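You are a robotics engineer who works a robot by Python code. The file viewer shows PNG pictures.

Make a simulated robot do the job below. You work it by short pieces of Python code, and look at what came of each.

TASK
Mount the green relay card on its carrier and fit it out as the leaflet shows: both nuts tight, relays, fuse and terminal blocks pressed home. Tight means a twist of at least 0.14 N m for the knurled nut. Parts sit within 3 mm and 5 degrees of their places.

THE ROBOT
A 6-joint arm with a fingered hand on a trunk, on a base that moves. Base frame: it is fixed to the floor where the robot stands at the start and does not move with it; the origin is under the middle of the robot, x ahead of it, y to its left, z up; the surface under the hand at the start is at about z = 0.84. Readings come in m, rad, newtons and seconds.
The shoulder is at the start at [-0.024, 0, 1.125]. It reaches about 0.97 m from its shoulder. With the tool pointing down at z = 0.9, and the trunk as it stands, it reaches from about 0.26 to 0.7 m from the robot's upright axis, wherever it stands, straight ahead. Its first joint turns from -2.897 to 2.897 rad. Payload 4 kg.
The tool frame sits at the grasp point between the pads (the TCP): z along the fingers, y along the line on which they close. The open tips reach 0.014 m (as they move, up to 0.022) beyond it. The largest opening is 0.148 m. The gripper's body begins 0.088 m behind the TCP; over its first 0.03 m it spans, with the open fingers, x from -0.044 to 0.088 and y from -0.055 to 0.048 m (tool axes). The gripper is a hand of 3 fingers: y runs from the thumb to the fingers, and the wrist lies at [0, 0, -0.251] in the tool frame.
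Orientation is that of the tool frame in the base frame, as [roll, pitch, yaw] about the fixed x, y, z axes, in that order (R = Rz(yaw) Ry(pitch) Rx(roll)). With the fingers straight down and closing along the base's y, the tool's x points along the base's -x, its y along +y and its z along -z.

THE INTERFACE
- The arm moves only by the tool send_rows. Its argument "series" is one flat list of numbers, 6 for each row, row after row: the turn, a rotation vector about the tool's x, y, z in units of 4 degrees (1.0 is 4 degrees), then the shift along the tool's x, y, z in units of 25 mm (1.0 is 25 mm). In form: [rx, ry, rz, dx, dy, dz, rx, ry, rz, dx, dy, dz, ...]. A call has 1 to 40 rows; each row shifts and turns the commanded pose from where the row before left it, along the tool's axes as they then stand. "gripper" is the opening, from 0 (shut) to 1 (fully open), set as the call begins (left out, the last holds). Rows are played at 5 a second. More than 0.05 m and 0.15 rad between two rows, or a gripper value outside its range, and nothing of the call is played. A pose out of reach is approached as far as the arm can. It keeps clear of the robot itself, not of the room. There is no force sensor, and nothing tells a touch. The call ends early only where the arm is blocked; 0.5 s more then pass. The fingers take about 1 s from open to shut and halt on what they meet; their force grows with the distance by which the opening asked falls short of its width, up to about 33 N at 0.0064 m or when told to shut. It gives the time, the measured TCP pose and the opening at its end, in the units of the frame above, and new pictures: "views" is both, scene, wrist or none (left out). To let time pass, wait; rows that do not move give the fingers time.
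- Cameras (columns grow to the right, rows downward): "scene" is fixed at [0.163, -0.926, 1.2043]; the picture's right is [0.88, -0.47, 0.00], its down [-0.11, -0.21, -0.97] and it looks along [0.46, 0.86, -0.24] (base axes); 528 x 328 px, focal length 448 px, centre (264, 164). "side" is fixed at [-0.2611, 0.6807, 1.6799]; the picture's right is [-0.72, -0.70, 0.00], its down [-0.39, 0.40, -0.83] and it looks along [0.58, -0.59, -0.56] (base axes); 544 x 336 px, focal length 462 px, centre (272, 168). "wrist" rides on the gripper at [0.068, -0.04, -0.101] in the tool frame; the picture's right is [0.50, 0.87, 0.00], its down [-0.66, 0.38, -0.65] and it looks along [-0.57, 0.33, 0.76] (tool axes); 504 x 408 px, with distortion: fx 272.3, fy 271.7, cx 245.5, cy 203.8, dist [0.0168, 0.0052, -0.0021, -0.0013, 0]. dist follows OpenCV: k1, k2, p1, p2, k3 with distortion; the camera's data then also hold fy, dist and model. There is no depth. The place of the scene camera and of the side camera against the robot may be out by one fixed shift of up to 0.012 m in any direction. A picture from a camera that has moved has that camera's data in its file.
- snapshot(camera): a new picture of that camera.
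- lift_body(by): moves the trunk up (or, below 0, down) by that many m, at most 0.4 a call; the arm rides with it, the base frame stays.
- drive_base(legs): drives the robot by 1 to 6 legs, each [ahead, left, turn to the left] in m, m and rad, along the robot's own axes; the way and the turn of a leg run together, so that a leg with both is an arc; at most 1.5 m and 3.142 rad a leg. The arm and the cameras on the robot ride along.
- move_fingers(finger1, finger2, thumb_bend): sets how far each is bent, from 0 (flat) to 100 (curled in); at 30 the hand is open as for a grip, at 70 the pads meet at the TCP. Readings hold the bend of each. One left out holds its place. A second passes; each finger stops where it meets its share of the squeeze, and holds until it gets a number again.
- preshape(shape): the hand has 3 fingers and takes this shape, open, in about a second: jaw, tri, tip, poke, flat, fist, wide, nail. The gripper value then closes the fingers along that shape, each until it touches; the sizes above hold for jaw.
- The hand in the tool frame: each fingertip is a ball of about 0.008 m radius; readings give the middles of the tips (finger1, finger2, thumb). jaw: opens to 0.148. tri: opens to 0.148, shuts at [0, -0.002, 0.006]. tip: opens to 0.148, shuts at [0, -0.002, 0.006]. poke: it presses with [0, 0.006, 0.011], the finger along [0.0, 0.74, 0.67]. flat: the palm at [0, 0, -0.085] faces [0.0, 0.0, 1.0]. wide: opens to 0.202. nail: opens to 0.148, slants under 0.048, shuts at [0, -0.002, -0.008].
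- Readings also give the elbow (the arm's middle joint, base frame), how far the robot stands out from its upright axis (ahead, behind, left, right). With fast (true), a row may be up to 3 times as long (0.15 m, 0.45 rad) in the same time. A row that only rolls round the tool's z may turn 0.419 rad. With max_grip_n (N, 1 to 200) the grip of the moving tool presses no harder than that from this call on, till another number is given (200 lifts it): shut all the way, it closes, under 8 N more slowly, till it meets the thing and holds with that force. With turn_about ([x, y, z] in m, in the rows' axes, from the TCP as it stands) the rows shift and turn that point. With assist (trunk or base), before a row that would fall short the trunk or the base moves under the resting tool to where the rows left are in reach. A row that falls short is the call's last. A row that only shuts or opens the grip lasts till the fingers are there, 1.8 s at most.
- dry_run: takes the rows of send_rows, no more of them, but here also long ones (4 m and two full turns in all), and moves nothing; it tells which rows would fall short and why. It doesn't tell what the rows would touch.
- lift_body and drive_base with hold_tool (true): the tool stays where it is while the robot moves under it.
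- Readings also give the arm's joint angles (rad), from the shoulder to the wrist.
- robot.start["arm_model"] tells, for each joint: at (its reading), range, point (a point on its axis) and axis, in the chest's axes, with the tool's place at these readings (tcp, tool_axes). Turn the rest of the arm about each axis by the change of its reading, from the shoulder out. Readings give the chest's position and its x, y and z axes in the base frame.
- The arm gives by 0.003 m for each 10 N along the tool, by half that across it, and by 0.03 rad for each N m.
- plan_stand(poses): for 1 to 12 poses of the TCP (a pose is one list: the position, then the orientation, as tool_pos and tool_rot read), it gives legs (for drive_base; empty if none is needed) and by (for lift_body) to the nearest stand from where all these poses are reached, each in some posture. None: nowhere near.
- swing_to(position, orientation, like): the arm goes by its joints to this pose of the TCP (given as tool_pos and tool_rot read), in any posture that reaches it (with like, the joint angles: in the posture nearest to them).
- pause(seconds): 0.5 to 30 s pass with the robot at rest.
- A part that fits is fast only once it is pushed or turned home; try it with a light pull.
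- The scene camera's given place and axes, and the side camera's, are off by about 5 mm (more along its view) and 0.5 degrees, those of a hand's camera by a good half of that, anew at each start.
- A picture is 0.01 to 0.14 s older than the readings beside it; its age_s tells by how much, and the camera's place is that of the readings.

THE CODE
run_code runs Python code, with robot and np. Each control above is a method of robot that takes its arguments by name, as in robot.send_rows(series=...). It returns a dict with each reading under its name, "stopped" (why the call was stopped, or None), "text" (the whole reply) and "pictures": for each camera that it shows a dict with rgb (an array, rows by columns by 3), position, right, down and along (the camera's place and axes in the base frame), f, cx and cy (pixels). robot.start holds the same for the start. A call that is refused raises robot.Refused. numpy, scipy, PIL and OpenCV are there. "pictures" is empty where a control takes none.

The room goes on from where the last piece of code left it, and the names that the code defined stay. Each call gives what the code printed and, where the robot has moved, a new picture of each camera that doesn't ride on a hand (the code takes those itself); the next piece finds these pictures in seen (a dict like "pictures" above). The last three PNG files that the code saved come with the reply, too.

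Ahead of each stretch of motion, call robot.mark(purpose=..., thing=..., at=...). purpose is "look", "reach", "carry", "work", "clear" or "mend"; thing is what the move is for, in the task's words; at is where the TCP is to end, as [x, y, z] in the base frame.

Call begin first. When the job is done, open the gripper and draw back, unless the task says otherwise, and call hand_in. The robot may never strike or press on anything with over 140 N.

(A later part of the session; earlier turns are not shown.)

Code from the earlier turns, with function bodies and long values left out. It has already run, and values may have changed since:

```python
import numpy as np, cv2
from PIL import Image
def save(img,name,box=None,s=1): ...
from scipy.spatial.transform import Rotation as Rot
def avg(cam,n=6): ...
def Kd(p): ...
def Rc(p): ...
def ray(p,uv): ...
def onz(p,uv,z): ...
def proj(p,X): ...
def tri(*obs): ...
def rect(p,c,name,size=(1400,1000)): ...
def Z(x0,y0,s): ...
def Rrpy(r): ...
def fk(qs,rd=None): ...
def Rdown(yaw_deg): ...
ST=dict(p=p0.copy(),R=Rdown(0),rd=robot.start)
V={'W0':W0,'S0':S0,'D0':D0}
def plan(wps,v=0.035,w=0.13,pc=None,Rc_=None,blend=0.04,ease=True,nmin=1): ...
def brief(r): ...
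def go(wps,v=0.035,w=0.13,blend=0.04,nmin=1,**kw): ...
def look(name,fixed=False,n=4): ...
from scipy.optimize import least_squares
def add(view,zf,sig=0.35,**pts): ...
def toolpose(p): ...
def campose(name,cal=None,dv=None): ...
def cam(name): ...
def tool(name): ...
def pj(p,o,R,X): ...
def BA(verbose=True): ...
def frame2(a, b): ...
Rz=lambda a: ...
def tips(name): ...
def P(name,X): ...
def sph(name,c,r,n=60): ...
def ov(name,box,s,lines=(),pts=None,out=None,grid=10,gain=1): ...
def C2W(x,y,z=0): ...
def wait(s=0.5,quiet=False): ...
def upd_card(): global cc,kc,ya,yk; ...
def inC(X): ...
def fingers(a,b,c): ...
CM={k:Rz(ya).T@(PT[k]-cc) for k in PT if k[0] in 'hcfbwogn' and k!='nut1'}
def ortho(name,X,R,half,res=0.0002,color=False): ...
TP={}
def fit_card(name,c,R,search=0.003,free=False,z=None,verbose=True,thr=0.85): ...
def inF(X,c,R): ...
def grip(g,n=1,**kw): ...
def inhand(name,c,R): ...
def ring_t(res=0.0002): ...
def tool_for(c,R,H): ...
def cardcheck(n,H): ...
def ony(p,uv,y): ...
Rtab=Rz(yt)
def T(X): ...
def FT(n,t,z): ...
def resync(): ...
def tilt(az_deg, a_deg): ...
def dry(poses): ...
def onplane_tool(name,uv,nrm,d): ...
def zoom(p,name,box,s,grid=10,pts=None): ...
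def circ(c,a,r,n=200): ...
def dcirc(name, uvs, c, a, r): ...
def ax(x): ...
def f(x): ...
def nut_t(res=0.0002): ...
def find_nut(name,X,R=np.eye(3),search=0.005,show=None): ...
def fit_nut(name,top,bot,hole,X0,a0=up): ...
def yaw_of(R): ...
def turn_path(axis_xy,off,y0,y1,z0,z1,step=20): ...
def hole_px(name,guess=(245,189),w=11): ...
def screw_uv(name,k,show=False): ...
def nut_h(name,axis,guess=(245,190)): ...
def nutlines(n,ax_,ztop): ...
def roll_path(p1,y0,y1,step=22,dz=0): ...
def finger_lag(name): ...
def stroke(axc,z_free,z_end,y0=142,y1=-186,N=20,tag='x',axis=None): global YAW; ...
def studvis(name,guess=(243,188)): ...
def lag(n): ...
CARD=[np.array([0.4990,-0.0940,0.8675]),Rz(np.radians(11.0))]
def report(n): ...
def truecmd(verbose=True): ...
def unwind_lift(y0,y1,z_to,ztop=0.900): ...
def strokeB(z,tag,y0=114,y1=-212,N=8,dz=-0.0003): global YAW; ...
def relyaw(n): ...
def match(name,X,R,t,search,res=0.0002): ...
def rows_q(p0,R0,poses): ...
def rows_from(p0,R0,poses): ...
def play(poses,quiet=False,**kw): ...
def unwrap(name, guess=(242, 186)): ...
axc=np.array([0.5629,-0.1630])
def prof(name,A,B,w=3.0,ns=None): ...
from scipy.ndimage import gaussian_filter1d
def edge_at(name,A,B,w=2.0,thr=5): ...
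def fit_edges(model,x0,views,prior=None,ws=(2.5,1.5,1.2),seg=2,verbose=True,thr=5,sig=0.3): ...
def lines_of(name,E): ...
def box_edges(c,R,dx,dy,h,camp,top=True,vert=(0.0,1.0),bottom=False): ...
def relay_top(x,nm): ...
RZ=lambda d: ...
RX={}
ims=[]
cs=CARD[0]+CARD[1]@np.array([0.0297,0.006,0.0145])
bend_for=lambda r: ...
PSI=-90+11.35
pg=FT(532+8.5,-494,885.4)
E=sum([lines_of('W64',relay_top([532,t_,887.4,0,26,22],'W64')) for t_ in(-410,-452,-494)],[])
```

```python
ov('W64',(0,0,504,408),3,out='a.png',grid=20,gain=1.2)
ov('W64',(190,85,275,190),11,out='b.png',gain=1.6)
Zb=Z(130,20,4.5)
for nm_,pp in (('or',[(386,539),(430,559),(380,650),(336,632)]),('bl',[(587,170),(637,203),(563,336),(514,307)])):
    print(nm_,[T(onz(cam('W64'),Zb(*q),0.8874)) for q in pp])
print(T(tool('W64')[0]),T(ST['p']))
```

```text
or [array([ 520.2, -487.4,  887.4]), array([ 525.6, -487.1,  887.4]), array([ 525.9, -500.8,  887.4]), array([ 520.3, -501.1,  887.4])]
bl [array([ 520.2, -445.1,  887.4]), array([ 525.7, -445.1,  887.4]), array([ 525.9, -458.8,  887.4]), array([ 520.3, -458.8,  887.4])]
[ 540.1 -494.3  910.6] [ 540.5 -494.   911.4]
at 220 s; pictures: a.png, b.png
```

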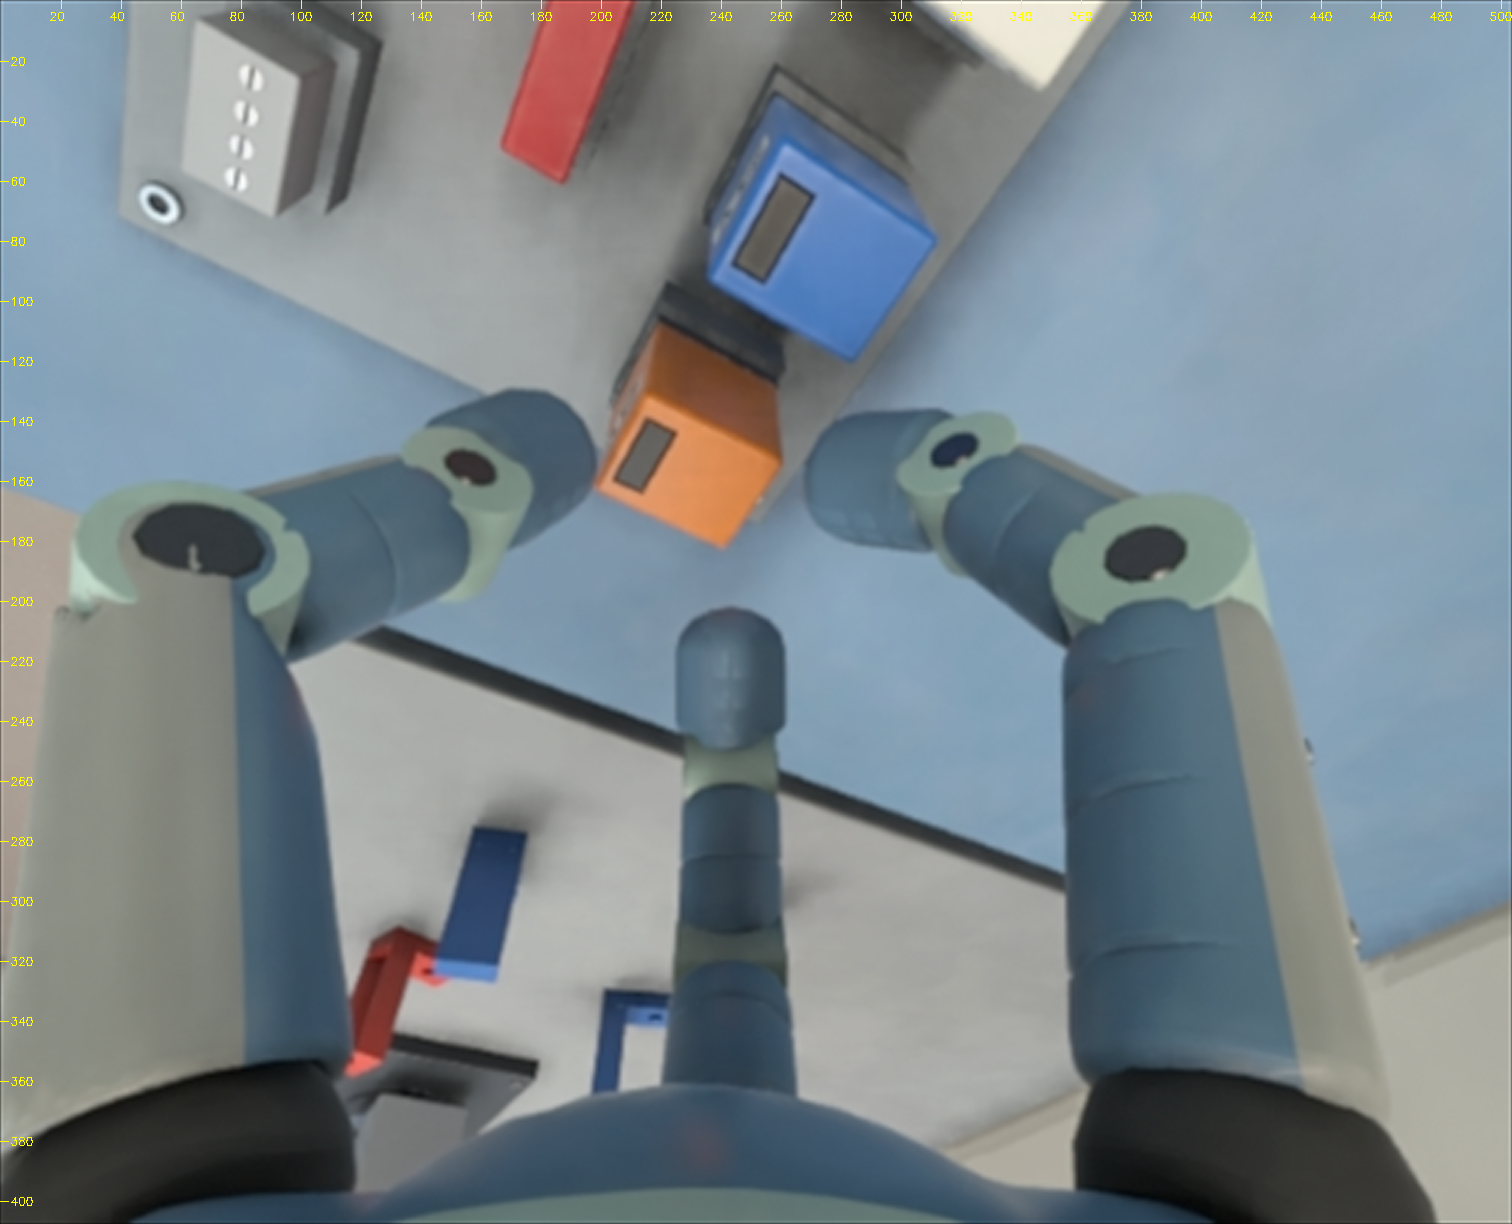

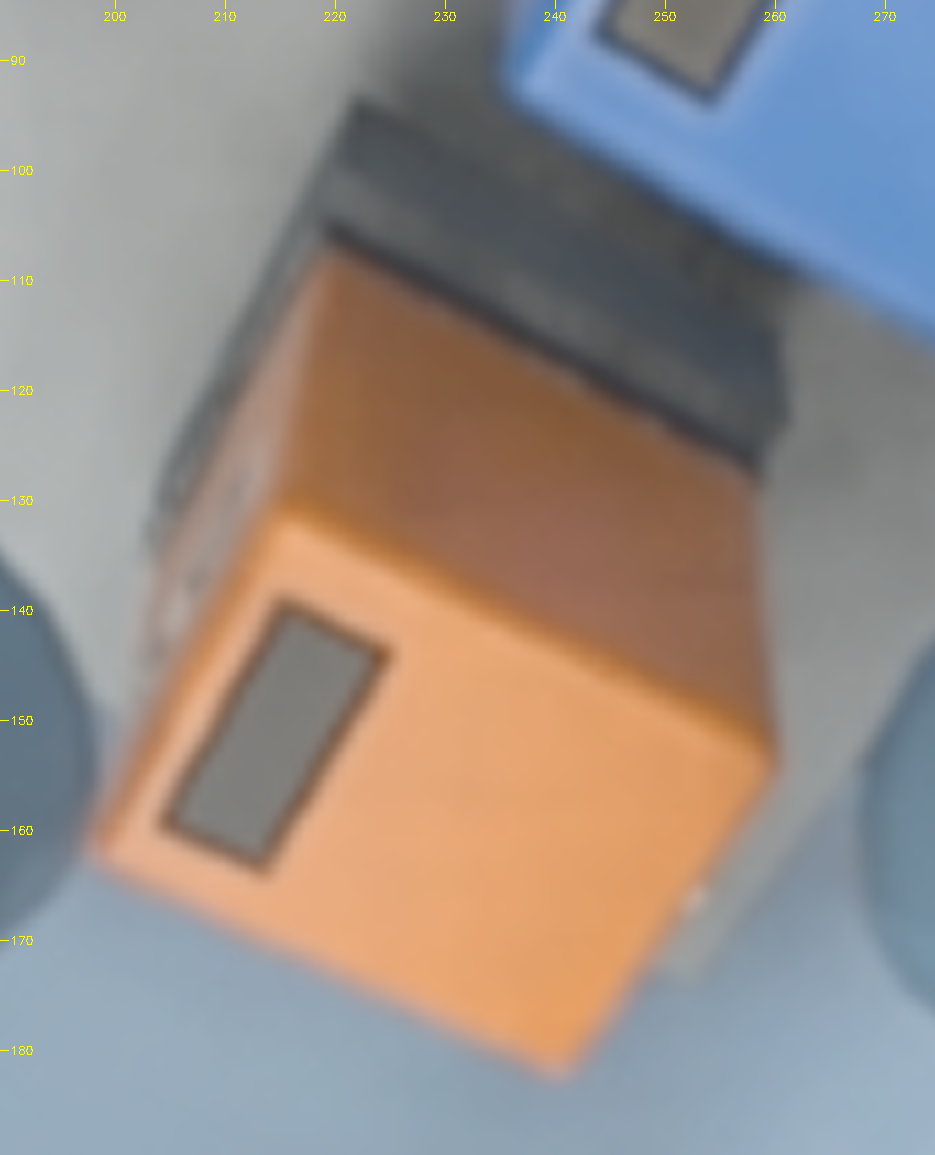

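```python
def sil(A,B,out,r,camp):
    """silhouette line of a rounded edge with the axis A-B; out = outward direction"""
    d=(B-A)/np.linalg.norm(B-A);res=[]
    for X in (A,B):
        n_=np.cross(d,X-camp);n_/=np.linalg.norm(n_);res.append(X+r*n_*np.sign(n_@out))
    return tuple(res)
def relay_E(c,R,camp,m,which=None):
    dx,dy,h,r,wx,wl,ww=np.array(m)*1e-3;a,b=dx/2,dy/2
    W=lambda x,y,z:c+R@np.array([x,y,z]);D=lambda *v:R@np.array(v,float)
    E={'back':sil(W(a-r,-b+2*r,-r),W(a-r,b-2*r,-r),D(1,0,1),r,camp),
       'right':sil(W(-a+2*r,-b+r,-r),W(a-2*r,-b+r,-r),D(0,-1,1),r,camp),
       'vBL':sil(W(a-r,b-r,-0.003),W(a-r,b-r,-h+0.002),D(1,1,0),r,camp),
       'vFR':sil(W(-a+r,-b+r,-0.003),W(-a+r,-b+r,-h+0.002),D(-1,-1,0),r,camp),
       'lowL':(W(-a+r,b,-h),W(a-r,b,-h)),'lowF':(W(-a,-b+r,-h),W(-a,b-r,-h)),
       'topL':(W(-a+2*r,b-0.3*r,-0.3*r),W(a-2*r,b-0.3*r,-0.3*r)),
       'vFL':(W(-a+0.3*r,b-0.3*r,-0.003),W(-a+0.3*r,b-0.3*r,-h+0.002)),
       'w0':(W(wx-ww/2,-wl/2,0),W(wx-ww/2,wl/2,0)),'w1':(W(wx+ww/2,-wl/2,0),W(wx+ww/2,wl/2,0)),
       'w2':(W(wx-ww/2,wl/2,0),W(wx+ww/2,wl/2,0)),'w3':(W(wx-ww/2,-wl/2,0),W(wx+ww/2,-wl/2,0))}
    return [E[k] for k in (which or E)]
def two(x,nm):
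    m=x[4:];cp=cam(nm)['position'];R=Rtab@RZ(x[3])
    return relay_E(FT(x[0],x[1],x[2]),R,cp,m,['back','right','vBL','lowL','lowF','topL','w0','w1','w2','w3'])+relay_E(FT(x[0],x[1]+42,x[2]),R,cp,m,['back','right','vBL','vFR','lowL','lowF','w0','w1','w2','w3'])
x,ob,res=fit_edges(two,[531.5,-494,887.4,0,26,22,30,1.0,-8.5,13.8,5.6],['W64'],prior=[2,2,0.5,1,1,1,2,0.5,1,1,1],ws=(1.5,1.2,1.0),thr=3)
print([(o[1],round(r_,2)) for o,r_ in zip(ob,res)])
ov('W64',(190,20,325,190),7,lines=lines_of('W64',two(x,'W64')),out='a.png',gain=1.4)
xr=x
```

```text
x [ 531.24 -493.88  887.54    0.58   26.22   21.47   30.07    0.72   -8.36   14.09    6.02] sd [0.1  0.09 0.21 0.35 0.22 0.23 0.47 0.39 0.11 0.11 0.11] n 40 rms 0.22
[(0, np.float64(-0.23)), (0, np.float64(-0.33)), (1, np.float64(0.13)), (1, np.float64(-0.16)), (2, np.float64(-0.17)), (2, np.float64(-0.01)), (3, np.float64(0.15)), (3, np.float64(-0.04)), (4, np.float64(-0.03)), (4, np.float64(0.12)), (5, np.float64(-0.23)), (5, np.float64(0.1)), (6, np.float64(0.15)), (6, np.float64(0.02)), (7, np.float64(0.16)), (7, np.float64(0.05)), (8, np.float64(0.09)), (8, np.float64(0.0)), (9, np.float64(-0.19)), (9, np.float64(-0.12)), (10, np.float64(0.59)), (10, np.float64(0.61)), (11, np.float64(-0.14)), (11, np.float64(0.34)), (12, np.float64(0.03)), (12, np.float64(-0.48)), (13, np.float64(0.36)), (13, np.float64(-0.37)), (14, np.float64(-0.04)), (14, np.float64(-0.28)), (15, np.float64(0.01)), (15, np.float64(-0.08)), (16, np.float64(0.03)), (16, np.float64(-0.16)), (17, np.float64(-0.03)), (17, np.float64(-0.16)), (18, np.float64(-0.0)), (18, np.float64(-0.1)), (19, np.float64(0.13)), (19, np.float64(0.01))]
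at 220 s; pictures: a.png
```

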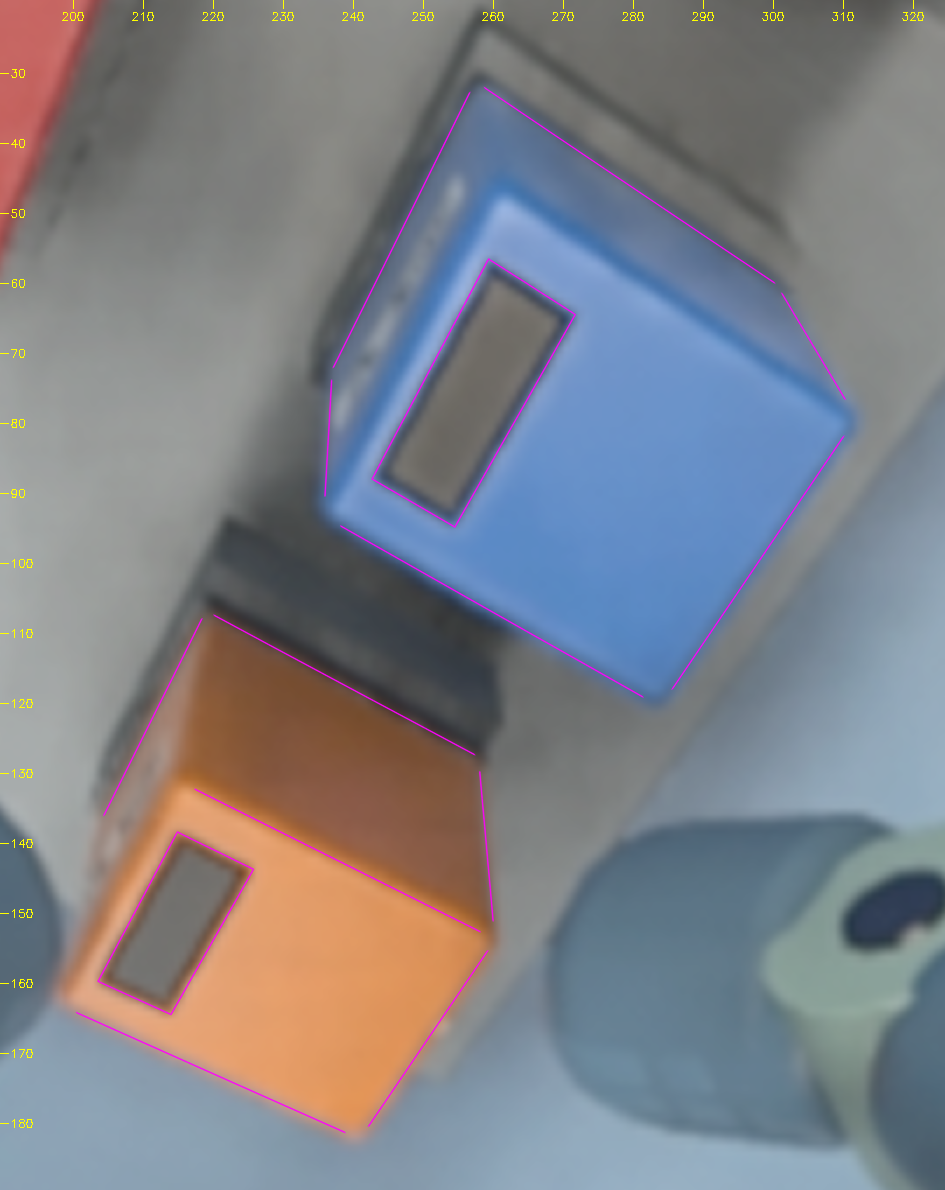

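```python
RM=[26,22,30,1.0,-8.5,14,6]
pg=FT(539.8,-493.9,885.6)
go([(pg,None)],v=0.012)
look('65',n=6)
def fit_relay(nm,c,R,which,prior=(2,2,1,2,2,2),ws=(2.5,1.5,1.0),verbose=True,thr=3):
    cp=cam(nm)['position']
    un=lambda x:(c+R@(np.array(x[:3])*1e-3),R@Rot.from_rotvec(np.radians(x[3:6])).as_matrix())
    x,ob,res=fit_edges(lambda x,n_:relay_E(*un(x),cp,RM,which),np.zeros(6),[nm],prior=prior,ws=ws,thr=thr,verbose=verbose)
    c2,R2=un(x)
    if verbose: print('  ',nm,'top (table)',T(c2),'rpy vs table',np.round(Rot.from_matrix(Rtab.T@R2).as_euler('xyz',degrees=True),2),'big res',[(which[o[1]],round(float(r_),2)) for o,r_ in zip(ob,res) if abs(r_)>0.45])
    return c2,R2
ALL=['back','right','vBL','lowL','lowF','topL','vFL','w0','w1','w2','w3']
c0,R0=fit_relay('W65',FT(531.3,-493.9,887.4),Rtab,ALL,prior=(2,2,0.7,0.5,0.5,1))
print(T(tool('W65')[0]))
ov('W65',(160,100,320,240),7,lines=lines_of('W65',relay_E(c0,R0,cam('W65')['position'],RM,ALL)),out='a.png',gain=1.4)
```

```text
t=221.7 pos=[0.6256, -0.3778, 0.8856] rot=[-3.141, -0.002, 1.768] w=0.0327 bend=[62.0, 62.0, 57.0] q=[0.037, 0.4, 0.0, 2.164, 0.016, 0.447, -0.248] stopped=None | meas-cmd mm [-0.8  0.2 -0. ]
65 cam in tool [ 0.0683 -0.0394 -0.1017] rot meas-cmd deg [-0.02 -0.03 -0.05]
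x [-0.06 -0.49  0.57 -0.28  0.44  0.22] sd [0.11 0.25 0.37 0.29 0.23 0.48] n 21 rms 0.31
   W65 top (table) [ 531.2 -494.4  888. ] rpy vs table [-0.28  0.44  0.21] big res [('back', -0.68), ('back', -0.59), ('topL', -0.53), ('vFL', 0.78)]
[ 539.1 -494.   885.9]
at 222 s; pictures: scene, side, a.png
```

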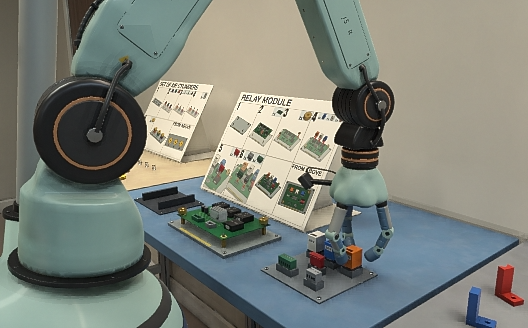

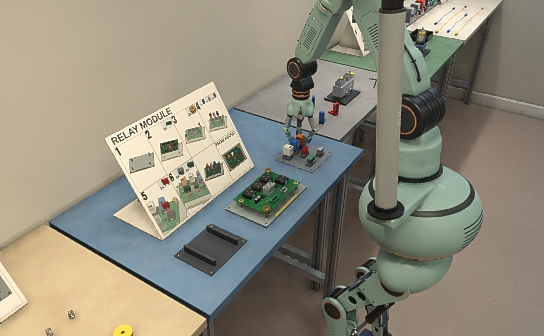

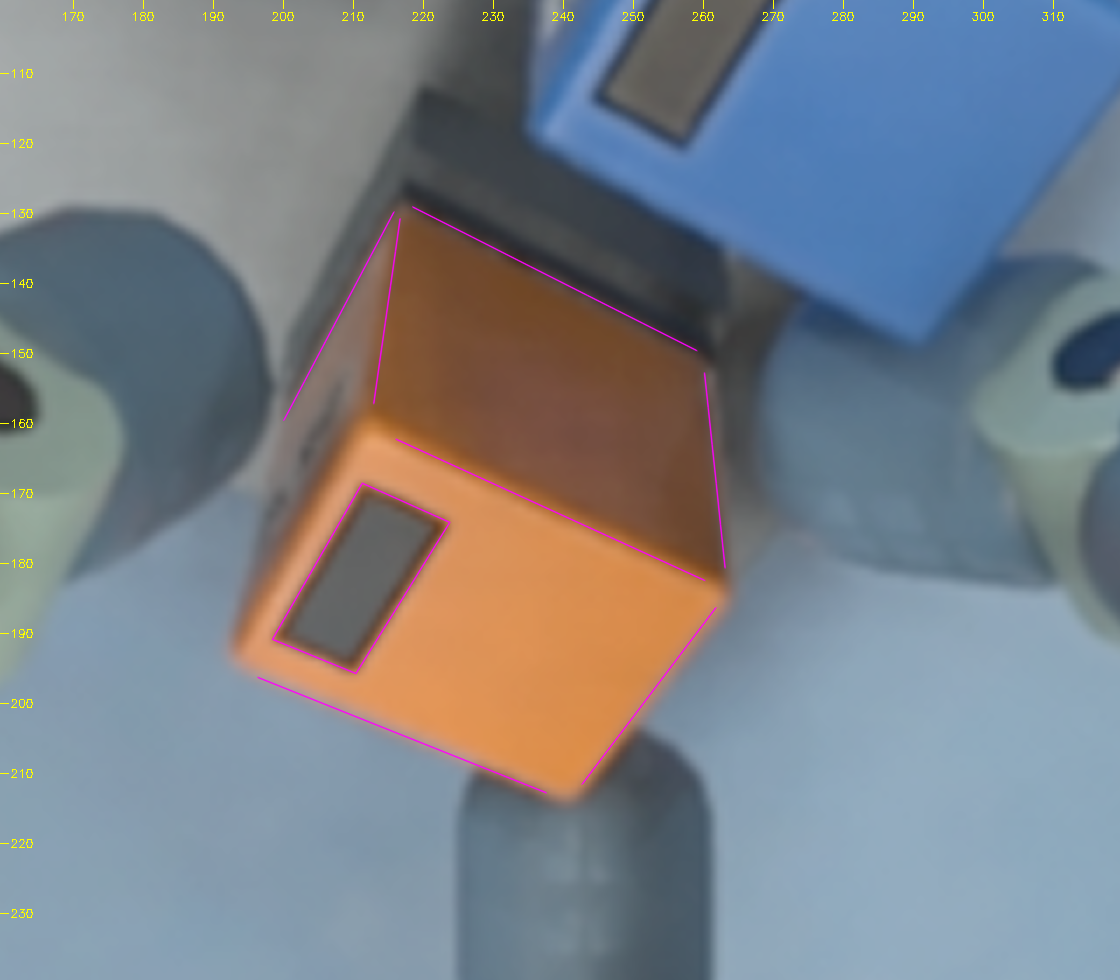

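```python
grip(0.0,max_grip_n=6)
grip(0.0,max_grip_n=18)
look('66',n=6)
c1,R1=fit_relay('W66',c0,R0,ALL,prior=(2,2,1,2,2,3))
print(T(tool('W66')[0]))
ov('W66',(160,100,320,240),7,lines=lines_of('W66',relay_E(c1,R1,cam('W66')['position'],RM,ALL)),out='a.png',gain=1.4)
```

```text
t=222.4 pos=[0.6261, -0.3781, 0.8872] rot=[-3.141, -0.002, 1.768] w=0.0271 bend=[64.0, 64.0, 60.0] q=[0.037, 0.398, 0.0, 2.164, 0.016, 0.449, -0.248] stopped=None 
 tips [[0.0173, 0.0099, 0.0061], [-0.0172, 0.0103, 0.0073], [0.0011, -0.0277, 0.0054]] | meas-cmd mm [-0.3 -0.1  1.6]
t=223.0 pos=[0.6262, -0.3781, 0.8867] rot=[-3.141, -0.002, 1.768] w=0.031 bend=[65.0, 66.0, 60.0] q=[0.037, 0.4, 0.0, 2.164, 0.016, 0.447, -0.248] stopped=None 
 tips [[0.0156, 0.009, 0.0055], [-0.0147, 0.0089, 0.0055], [0.0002, -0.0261, 0.0046]] | meas-cmd mm [-0.2 -0.1  1.1]
66 cam in tool [ 0.0687 -0.0399 -0.1007] rot meas-cmd deg [-0.03 -0.08 -0.04]
x [-0.08  0.46  1.21 -0.79 -0.53  1.08] sd [0.13 0.31 0.44 0.36 0.36 0.64] n 20 rms 0.36
   W66 top (table) [ 531.2 -493.9  889.2] rpy vs table [-1.07 -0.08  1.3 ] big res [('back', -0.82), ('back', -0.63), ('vBL', 0.71), ('topL', -0.56), ('vFL', 0.61)]
[ 539.2 -494.1  886.3]
at 223 s; pictures: scene, side, a.png
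```

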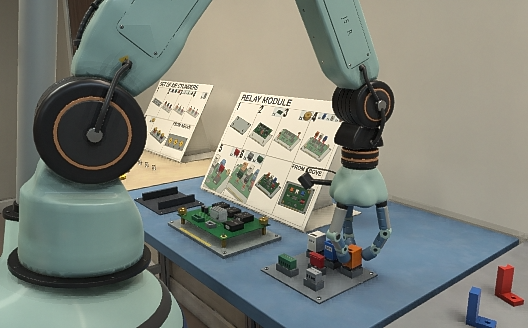

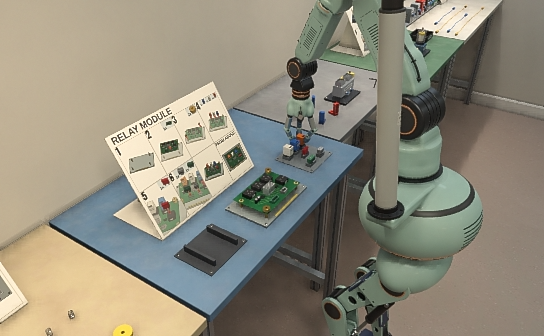

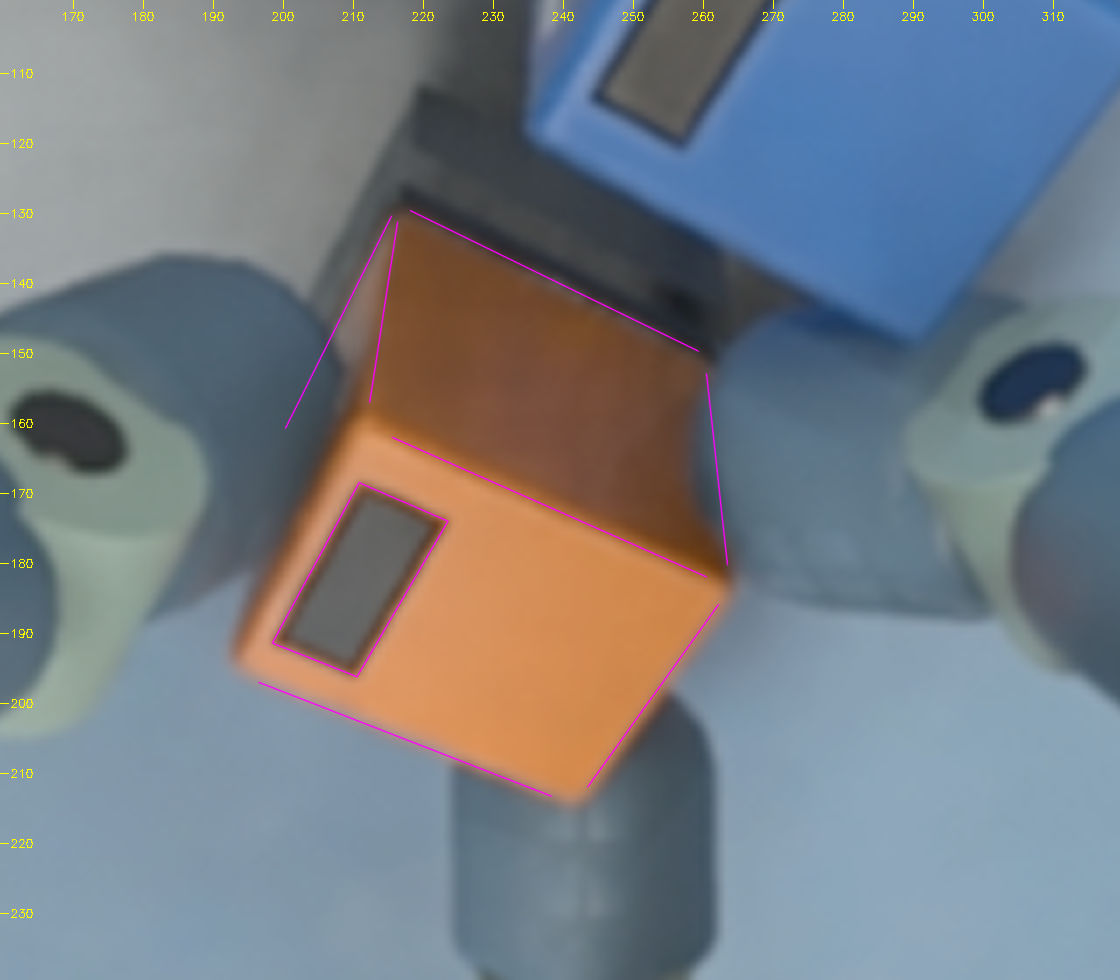

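```python
CARD=[np.array([0.499,-0.0936,0.8675]),RZ(11.0)]
CF=lambda x,y,z:CARD[0]+CARD[1]@(np.array([x,y,z])*1e-3)
TC=lambda X:np.round(CARD[1].T@(np.array(X)-CARD[0])*1e3,2)
H=inhand('W66',FT(531.2,-494.2,888.0),Rtab@RZ(0.5));print(H[0])
pt,Rt_=tool_for(CF(29.85,50.1,14.5+33),CARD[1],H);print(pt,yaw_of(Rt_))
robot.mark(purpose="carry",thing="orange relay",at=list(map(float,pt)))
p_=ST['p'].copy()
path=plan([(p_+[0,0,0.016],None)],v=0.008,ease=False)
path+=plan([(np.r_[p_[:2],0.957],None),(np.r_[pt[:2],0.957]+FT(0,-15,0),Rdown(-79.3)),(pt+[0,0,0.033],Rdown(-79.3))],v=0.04,pc=path[-1][0],Rc_=path[-1][1],blend=0.018)
for p__,_ in path: print(T(p__),end=' ')
play(path)
look('67',True,n=6)
t_,Rt2=tool('W67')
c1,R1=fit_relay('W67',t_+Rt2@H[0],Rt2@H[1],['back','right','lowL','topL','vFL','w0','w1','w2','w3'],prior=(2,2,1,2,2,3))
cc,Rc2,ob=fit_card('W67',CARD[0],CARD[1],0.003,z=0.8675,thr=0.8)
ov('W67',(120,20,370,240),5,lines=lines_of('W67',relay_E(c1,R1,cam('W67')['position'],RM,ALL)),pts=list(P('W67',np.array([cc+Rc2@CM[k] for k in TP]))),out='a.png',gain=1.4)
```

```text
[-0.0001 -0.008  -0.0017]
[ 0.5266 -0.0372  0.9133] -79.55635250847226
[ 539.8 -493.9  891. ] [ 539.8 -493.9  896.3] [ 539.8 -493.9  901.6] [ 539.8 -493.9  914.6] [ 539.8 -493.5  941.9] [ 537.8 -471.7  957. ] [ 534.4 -434.9  957. ] [ 531.1 -398.1  957. ] [ 527.7 -361.3  957. ] [ 524.4 -324.5  957. ] [ 521.  -287.7  957. ] [ 517.7 -250.9  957. ] [ 514.3 -214.1  957. ] [ 511.  -177.3  957. ] [ 509.1 -150.9  953. ] [ 509.  -140.1  946.3] t=226.6 pos=[0.5238, -0.0374, 0.9459] rot=[3.142, 0.002, 1.759] w=0.0305 bend=[65.0, 65.0, 60.0] q=[-0.843, 0.379, 0.0, 2.007, -0.161, 0.675, 0.775] stopped=None | meas-cmd mm [-2.8 -0.2 -0.4]
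67 cam in tool [ 0.0674 -0.0391 -0.1017] rot meas-cmd deg [-0.27 -0.1   0.22]
x [ 0.05 -0.06  0.88 -0.85  0.55  0.66] sd [0.14 0.39 0.52 0.41 1.23 0.95] n 18 rms 0.45
   W67 top (table) [ 498.4 -140.2  949.1] rpy vs table [-1.09  0.54  0.71] big res [('back', -1.01), ('back', -0.87), ('topL', -0.66), ('vFL', 0.97)]
W67 card [ 0.4987 -0.0946  0.8676] rpy [ 0.   -0.   11.18] sd [0.1 0.1 0.2 1.  1.  1.4] ['hBL', 'bR', 'bL', 'bB', 'oL', 'oB', 'cap1', 'cap2'] rms 0.07
at 227 s; pictures: scene, side, a.png
```

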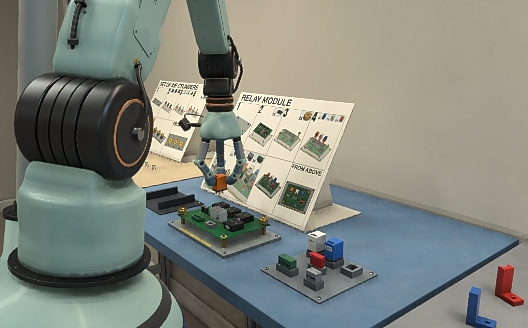

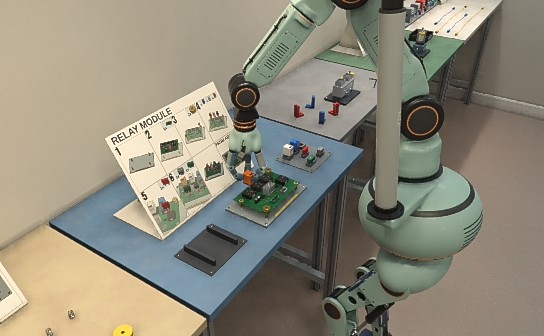

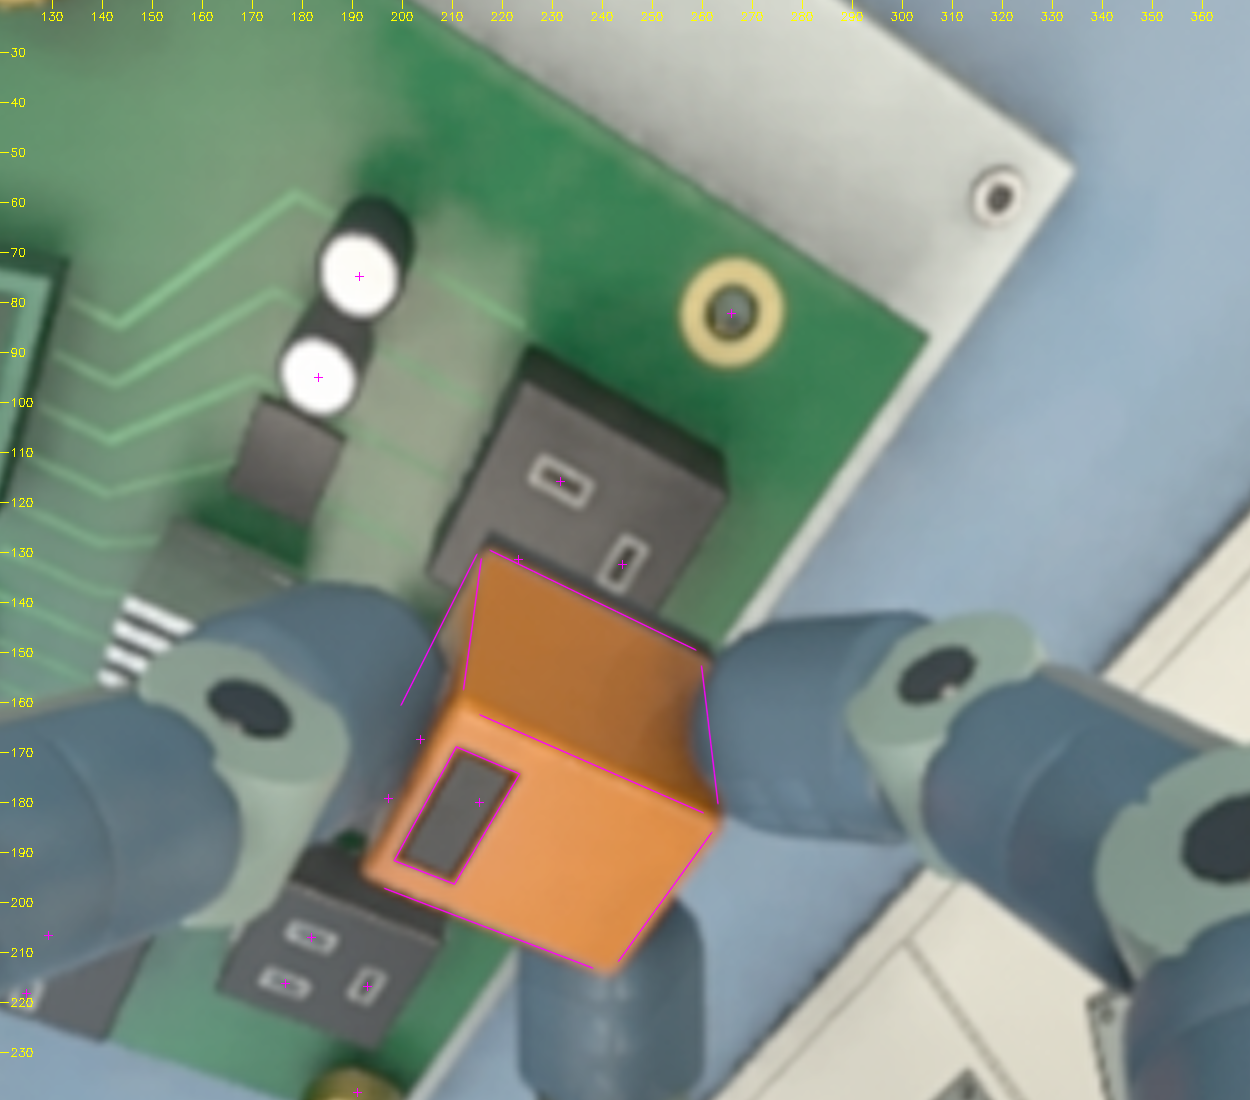

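```python
def edge_list(nm,E,w,thr=3,seg=2):
    out={}
    for j,(A,B) in enumerate(E):
        for k in range(seg):
            f0,f1=0.1+0.8*k/seg,0.1+0.8*(k+1)/seg
            e=edge_at(nm,A+(B-A)*f0,A+(B-A)*f1,w,thr)
            if e is not None:
                q=P(nm,(A+(B-A)*(f0+f1)/2)[None])[0];out[(j,k)]=(float((e[0]-q)@e[1]),e[0],e[1],(f0+f1)/2)
    return out
def track(nm,Efun,c,R,bias,prior=(2,2,1,2,2,3),ws=(2.5,1.6,1.3),skip=(),verbose=True,sig=0.15):
    cp=cam(nm)['position'];x=np.zeros(6)
    un=lambda x:(c+R@(np.array(x[:3])*1e-3),R@Rot.from_rotvec(np.radians(x[3:6])).as_matrix())
    for w in ws:
        ob={k:v for k,v in edge_list(nm,Efun(*un(x),cp),w).items() if k in bias and k[0] not in skip and k not in skip}
        def f(x):
            E=Efun(*un(x),cp);q=P(nm,np.array([E[k[0]][0]*(1-v[3])+E[k[0]][1]*v[3] for k,v in ob.items()]))
            return np.r_[[((v[1]-q[i])@v[2]-bias[k])/sig for i,(k,v) in enumerate(ob.items())],x/np.array(prior)]
        s=least_squares(f,x,loss='cauchy');x=s.x
    res=f(x)[:len(ob)]*sig
    if verbose: print(nm,'shift mm/deg',np.round(x,2),'sd',np.round(np.sqrt(np.diag(np.linalg.pinv(s.jac.T@s.jac))),2),'n',len(ob),'med res',round(float(np.median(abs(res))),2),'big',[(k,round(float(r_),2)) for k,r_ in zip(ob,res) if abs(r_)>0.4])
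    return un(x)
RW=['back','right','lowL','topL','vFL','w0','w1','w2','w3']
REf=lambda c,R,cp:relay_E(c,R,cp,RM,RW)
def ref_relay(nm,n,t,z=887.5,yaw=0.3):
    c,R=fit_relay(nm,FT(n,t,z),Rtab@RZ(yaw),ALL,prior=(2,2,0.05,0.02,0.02,0.3))
    return inhand(nm,c,R),{k:v[0] for k,v in edge_list(nm,REf(c,R,cam(nm)['position']),1.5).items()}
H0,bias=ref_relay('W65',531.3,-493.9)
def held(nm,Hh,Ef=None,b=None,**kw):
    t_,Rt2=tool(nm);c,R=track(nm,Ef or REf,t_+Rt2@Hh[0],Rt2@Hh[1],b or bias,**kw);return c,R
for nm in('W66','W67'): c1,R1=held(nm,H0)
def rel(nm,c,R,L,search=0.003):
    cc,Rc2,ob=fit_card(nm,CARD[0],CARD[1],search,z=0.8675,thr=0.8)
    top=Rc2.T@(c-cc)*1e3;tip=Rc2.T@(c+R@np.array([0,0,-L*1e-3])-cc)*1e3
    rpy=Rot.from_matrix(Rc2.T@R).as_euler('xyz',degrees=True)
    t_,Rt2=tool(nm)
    print('  top',np.round(top,2),'tip',np.round(tip,2),'rpy',np.round(rpy,2),'| tool in card',np.round(Rc2.T@(t_-cc)*1e3,2),'cmd in CARD',TC(ST['p']))
    return top,tip,rpy
top,tip,rpy=rel('W67',c1,R1,43)
zoom(V['S67'],'a.png',(195,160,255,215),14)
```

```text
x [ 0.01 -0.83  0.01 -0.    0.    0.08] sd [0.07 0.07 0.05 0.02 0.02 0.28] n 21 rms 0.39
   W65 top (table) [ 531.3 -494.7  887.5] rpy vs table [-0.    0.    0.38] big res [('back', -0.81), ('back', -0.72), ('lowF', 0.53), ('vFL', 1.02)]
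W66 shift mm/deg [-0.21  0.62  0.92 -0.7  -0.83  1.19] sd [0.06 0.14 0.2  0.16 0.32 0.39] n 17 med res 0.03 big []
W67 shift mm/deg [-0.03  0.13  0.48 -0.37 -1.13  0.97] sd [0.08 0.17 0.25 0.16 0.51 0.41] n 17 med res 0.02 big [((4, 0), 0.6)]
W67 card [ 0.4987 -0.0946  0.8676] rpy [ 0.   -0.   11.18] sd [0.1 0.1 0.2 1.  1.  1.4] ['hBL', 'bR', 'bL', 'bB', 'oL', 'oB', 'cap1', 'cap2'] rms 0.07
  top [28.09 50.33 80.91] tip [28.97 49.87 37.92] rpy [-0.63 -1.16  1.08] | tool in card [35.9  50.86 78.88] cmd in CARD [37.83 50.09 78.84]
at 227 s; pictures: a.png
```

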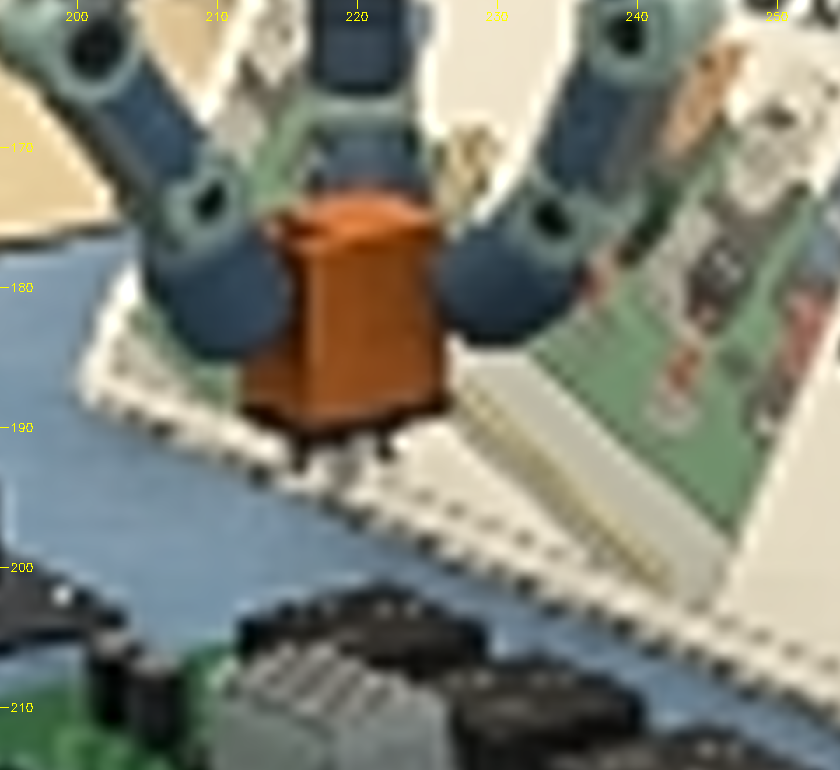

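```python
def shrinkH(H,H0,f=0.8):
    d=Rot.from_matrix(H0[1].T@H[1]).as_rotvec()*f
    R_=H0[1]@Rot.from_rotvec(d).as_matrix()
    # keep the point 25 mm under the top where it was measured
    return H[0]+(H[1]-R_)@np.array([0,0,-0.025]),R_
H=shrinkH(inhand('W67',c1,R1),H0)
CARD=[np.array([0.4988,-0.0942,0.8675]),RZ(11.15)]
pt,Rt_=tool_for(CF(29.9,50.1,60.5),CARD[1],H);print(pt,TC(pt))
go([(pt+[0.0005,0,0],Rt_)],v=0.008)
look('68',True,n=6)
c1,R1=held('W68',H0);top,tip,rpy=rel('W68',c1,R1,43)
ov('W68',(150,60,320,230),6,lines=lines_of('W68',REf(c1,R1,cam('W68')['position'])),out='a.png',gain=1.4)
zoom(V['S68'],'b.png',(195,170,255,225),14)
```

```text
[ 0.5259 -0.0373  0.9258] [37.58 50.56 58.34]
t=228.2 pos=[0.5261, -0.0384, 0.9263] rot=[-3.127, -0.011, 1.741] w=0.0306 bend=[65.0, 65.0, 60.0] q=[-0.824, 0.419, 0.0, 2.014, -0.136, 0.627, 0.759] stopped=None | meas-cmd mm [-0.3 -1.1  0.5]
68 cam in tool [ 0.0674 -0.0402 -0.1015] rot meas-cmd deg [ 0.3  -0.08 -0.21]
W68 shift mm/deg [-0.17  0.61  0.86 -0.48 -0.37  1.72] sd [0.07 0.17 0.23 0.2  0.44 0.48] n 18 med res 0.05 big [((3, 1), -0.55), ((4, 0), 0.46)]
W68 card [ 0.499  -0.0947  0.8678] rpy [ 0.01 -0.01 11.17] sd [0.1 0.2 0.2 1.  1.  1.3] ['hBL', 'fR', 'bR', 'bL', 'bB', 'cap1', 'cap2'] rms 0.17
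  top [28.91 49.73 61.32] tip [28.61 49.79 18.32] rpy [0.08 0.4  0.76] | tool in card [36.83 49.67 58.79] cmd in CARD [38.06 50.5  58.34]
at 228 s; pictures: scene, side, a.png, b.png
```

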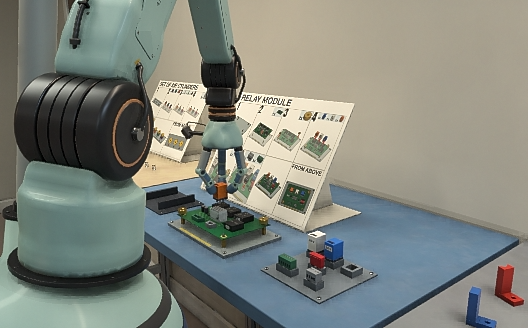

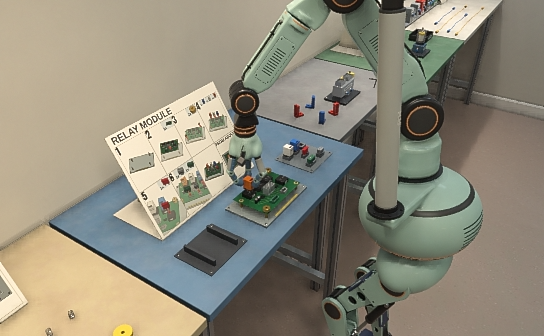

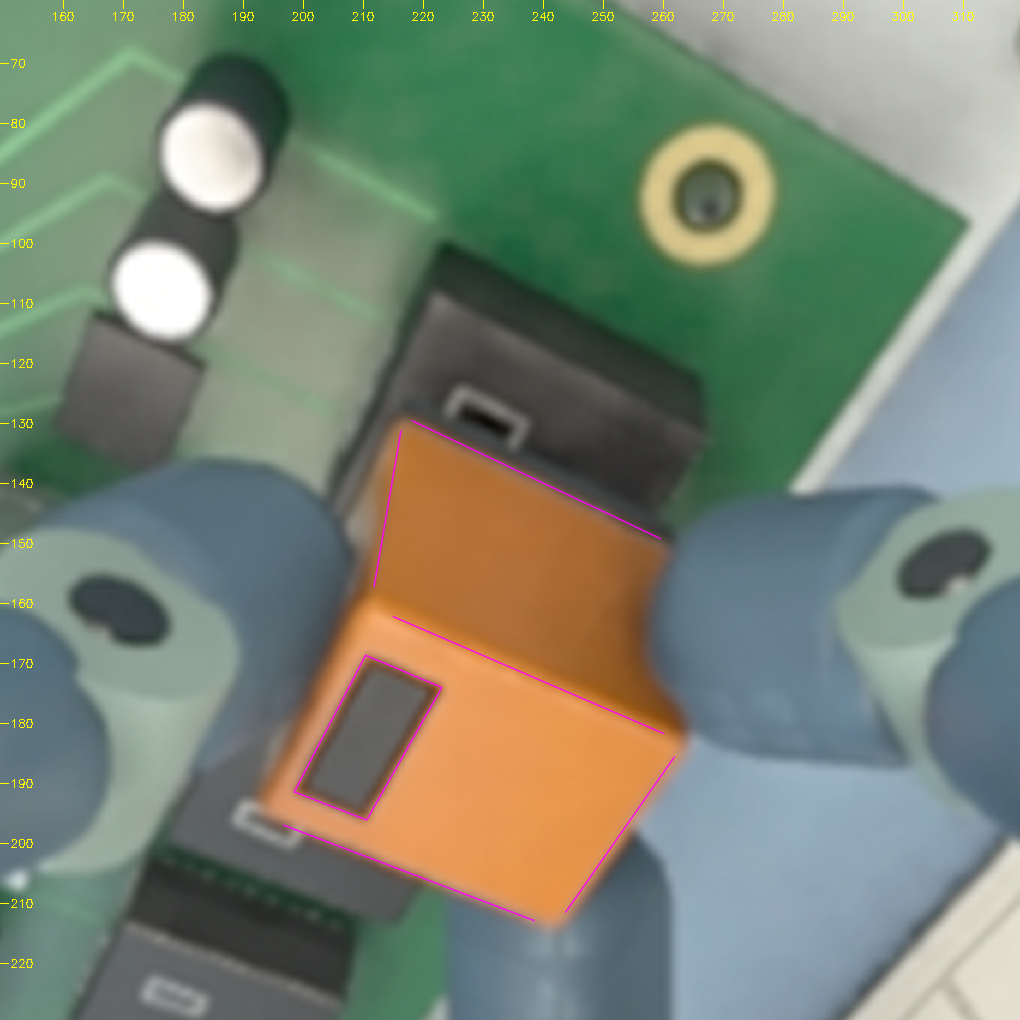

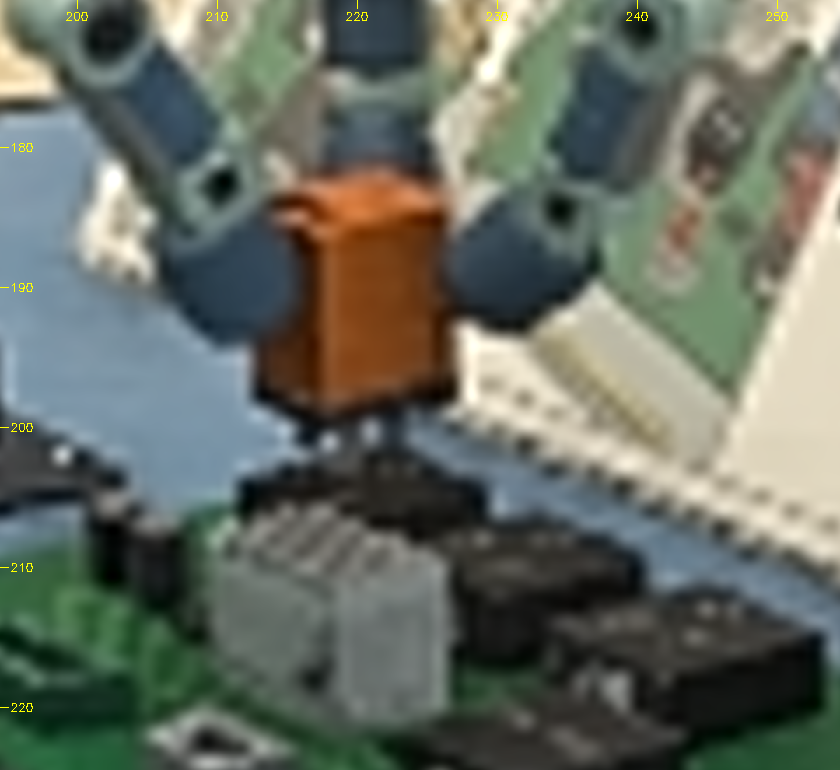

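```python
def nudge(d,rot=(0,0,0),about=None):
    """pose after shifting by d (card mm) and turning (card axes, deg) about a base point"""
    Q=Rot.from_rotvec(CARD[1]@np.radians(rot)).as_matrix();a=ST['p'] if about is None else about
    return a+Q@(ST['p']-a)+CARD[1]@(np.array(d)*1e-3),Q@ST['R']
robot.mark(purpose="work",thing="orange relay",at=list(map(float,pt-[0,0,0.015])))
p_,R_=nudge([1.2,0.3,0],(0,0,-0.6),c1)
play([(p_-[0,0,dz*1e-3],R_) for dz in (1,3,5.5,8,10)])
look('69',True,n=6);print(ST['rd']['fingertips'])
c1,R1=held('W69',H0);top,tip,rpy=rel('W69',c1,R1,43)
ov('W69',(150,60,320,230),6,lines=lines_of('W69',REf(c1,R1,cam('W69')['position'])),out='a.png',gain=1.4)
zoom(V['S69'],'b.png',(195,170,255,225),14)
```

```text
t=229.6 pos=[0.5266, -0.0387, 0.9187] rot=[-3.124, -0.005, 1.732] w=0.0305 bend=[65.0, 66.0, 60.0] q=[-0.824, 0.442, 0.0, 2.004, -0.14, 0.625, 0.771] stopped=None | meas-cmd mm [-1.  -1.9  2.9]
69 cam in tool [ 0.0688 -0.04   -0.1006] rot meas-cmd deg [-0.21  0.01 -0.04]
[[0.016, 0.0082, 0.0052], [-0.015, 0.0092, 0.0051], [0.0002, -0.0261, 0.0046]]
W69 shift mm/deg [-0.03  0.45  0.91 -0.85 -0.8   1.98] sd [0.09 0.21 0.29 0.21 0.59 0.44] n 17 med res 0.03 big [((3, 1), -0.75), ((4, 0), 0.55)]
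W69 card [ 0.4983 -0.0951  0.8673] rpy [ 0.01 -0.   11.18] sd [0.1 0.1 0.2 1.  1.  1.1] ['hBL', 'fR', 'fL', 'bR', 'bL', 'bB', 'wR', 'cap1', 'cap2'] rms 0.14
  top [30.4  50.26 53.94] tip [30.2  49.72 10.95] rpy [-0.71  0.27  0.55] | tool in card [38.16 50.27 51.32] cmd in CARD [39.31 50.73 48.32]
at 230 s; pictures: scene, side, a.png, b.png
```

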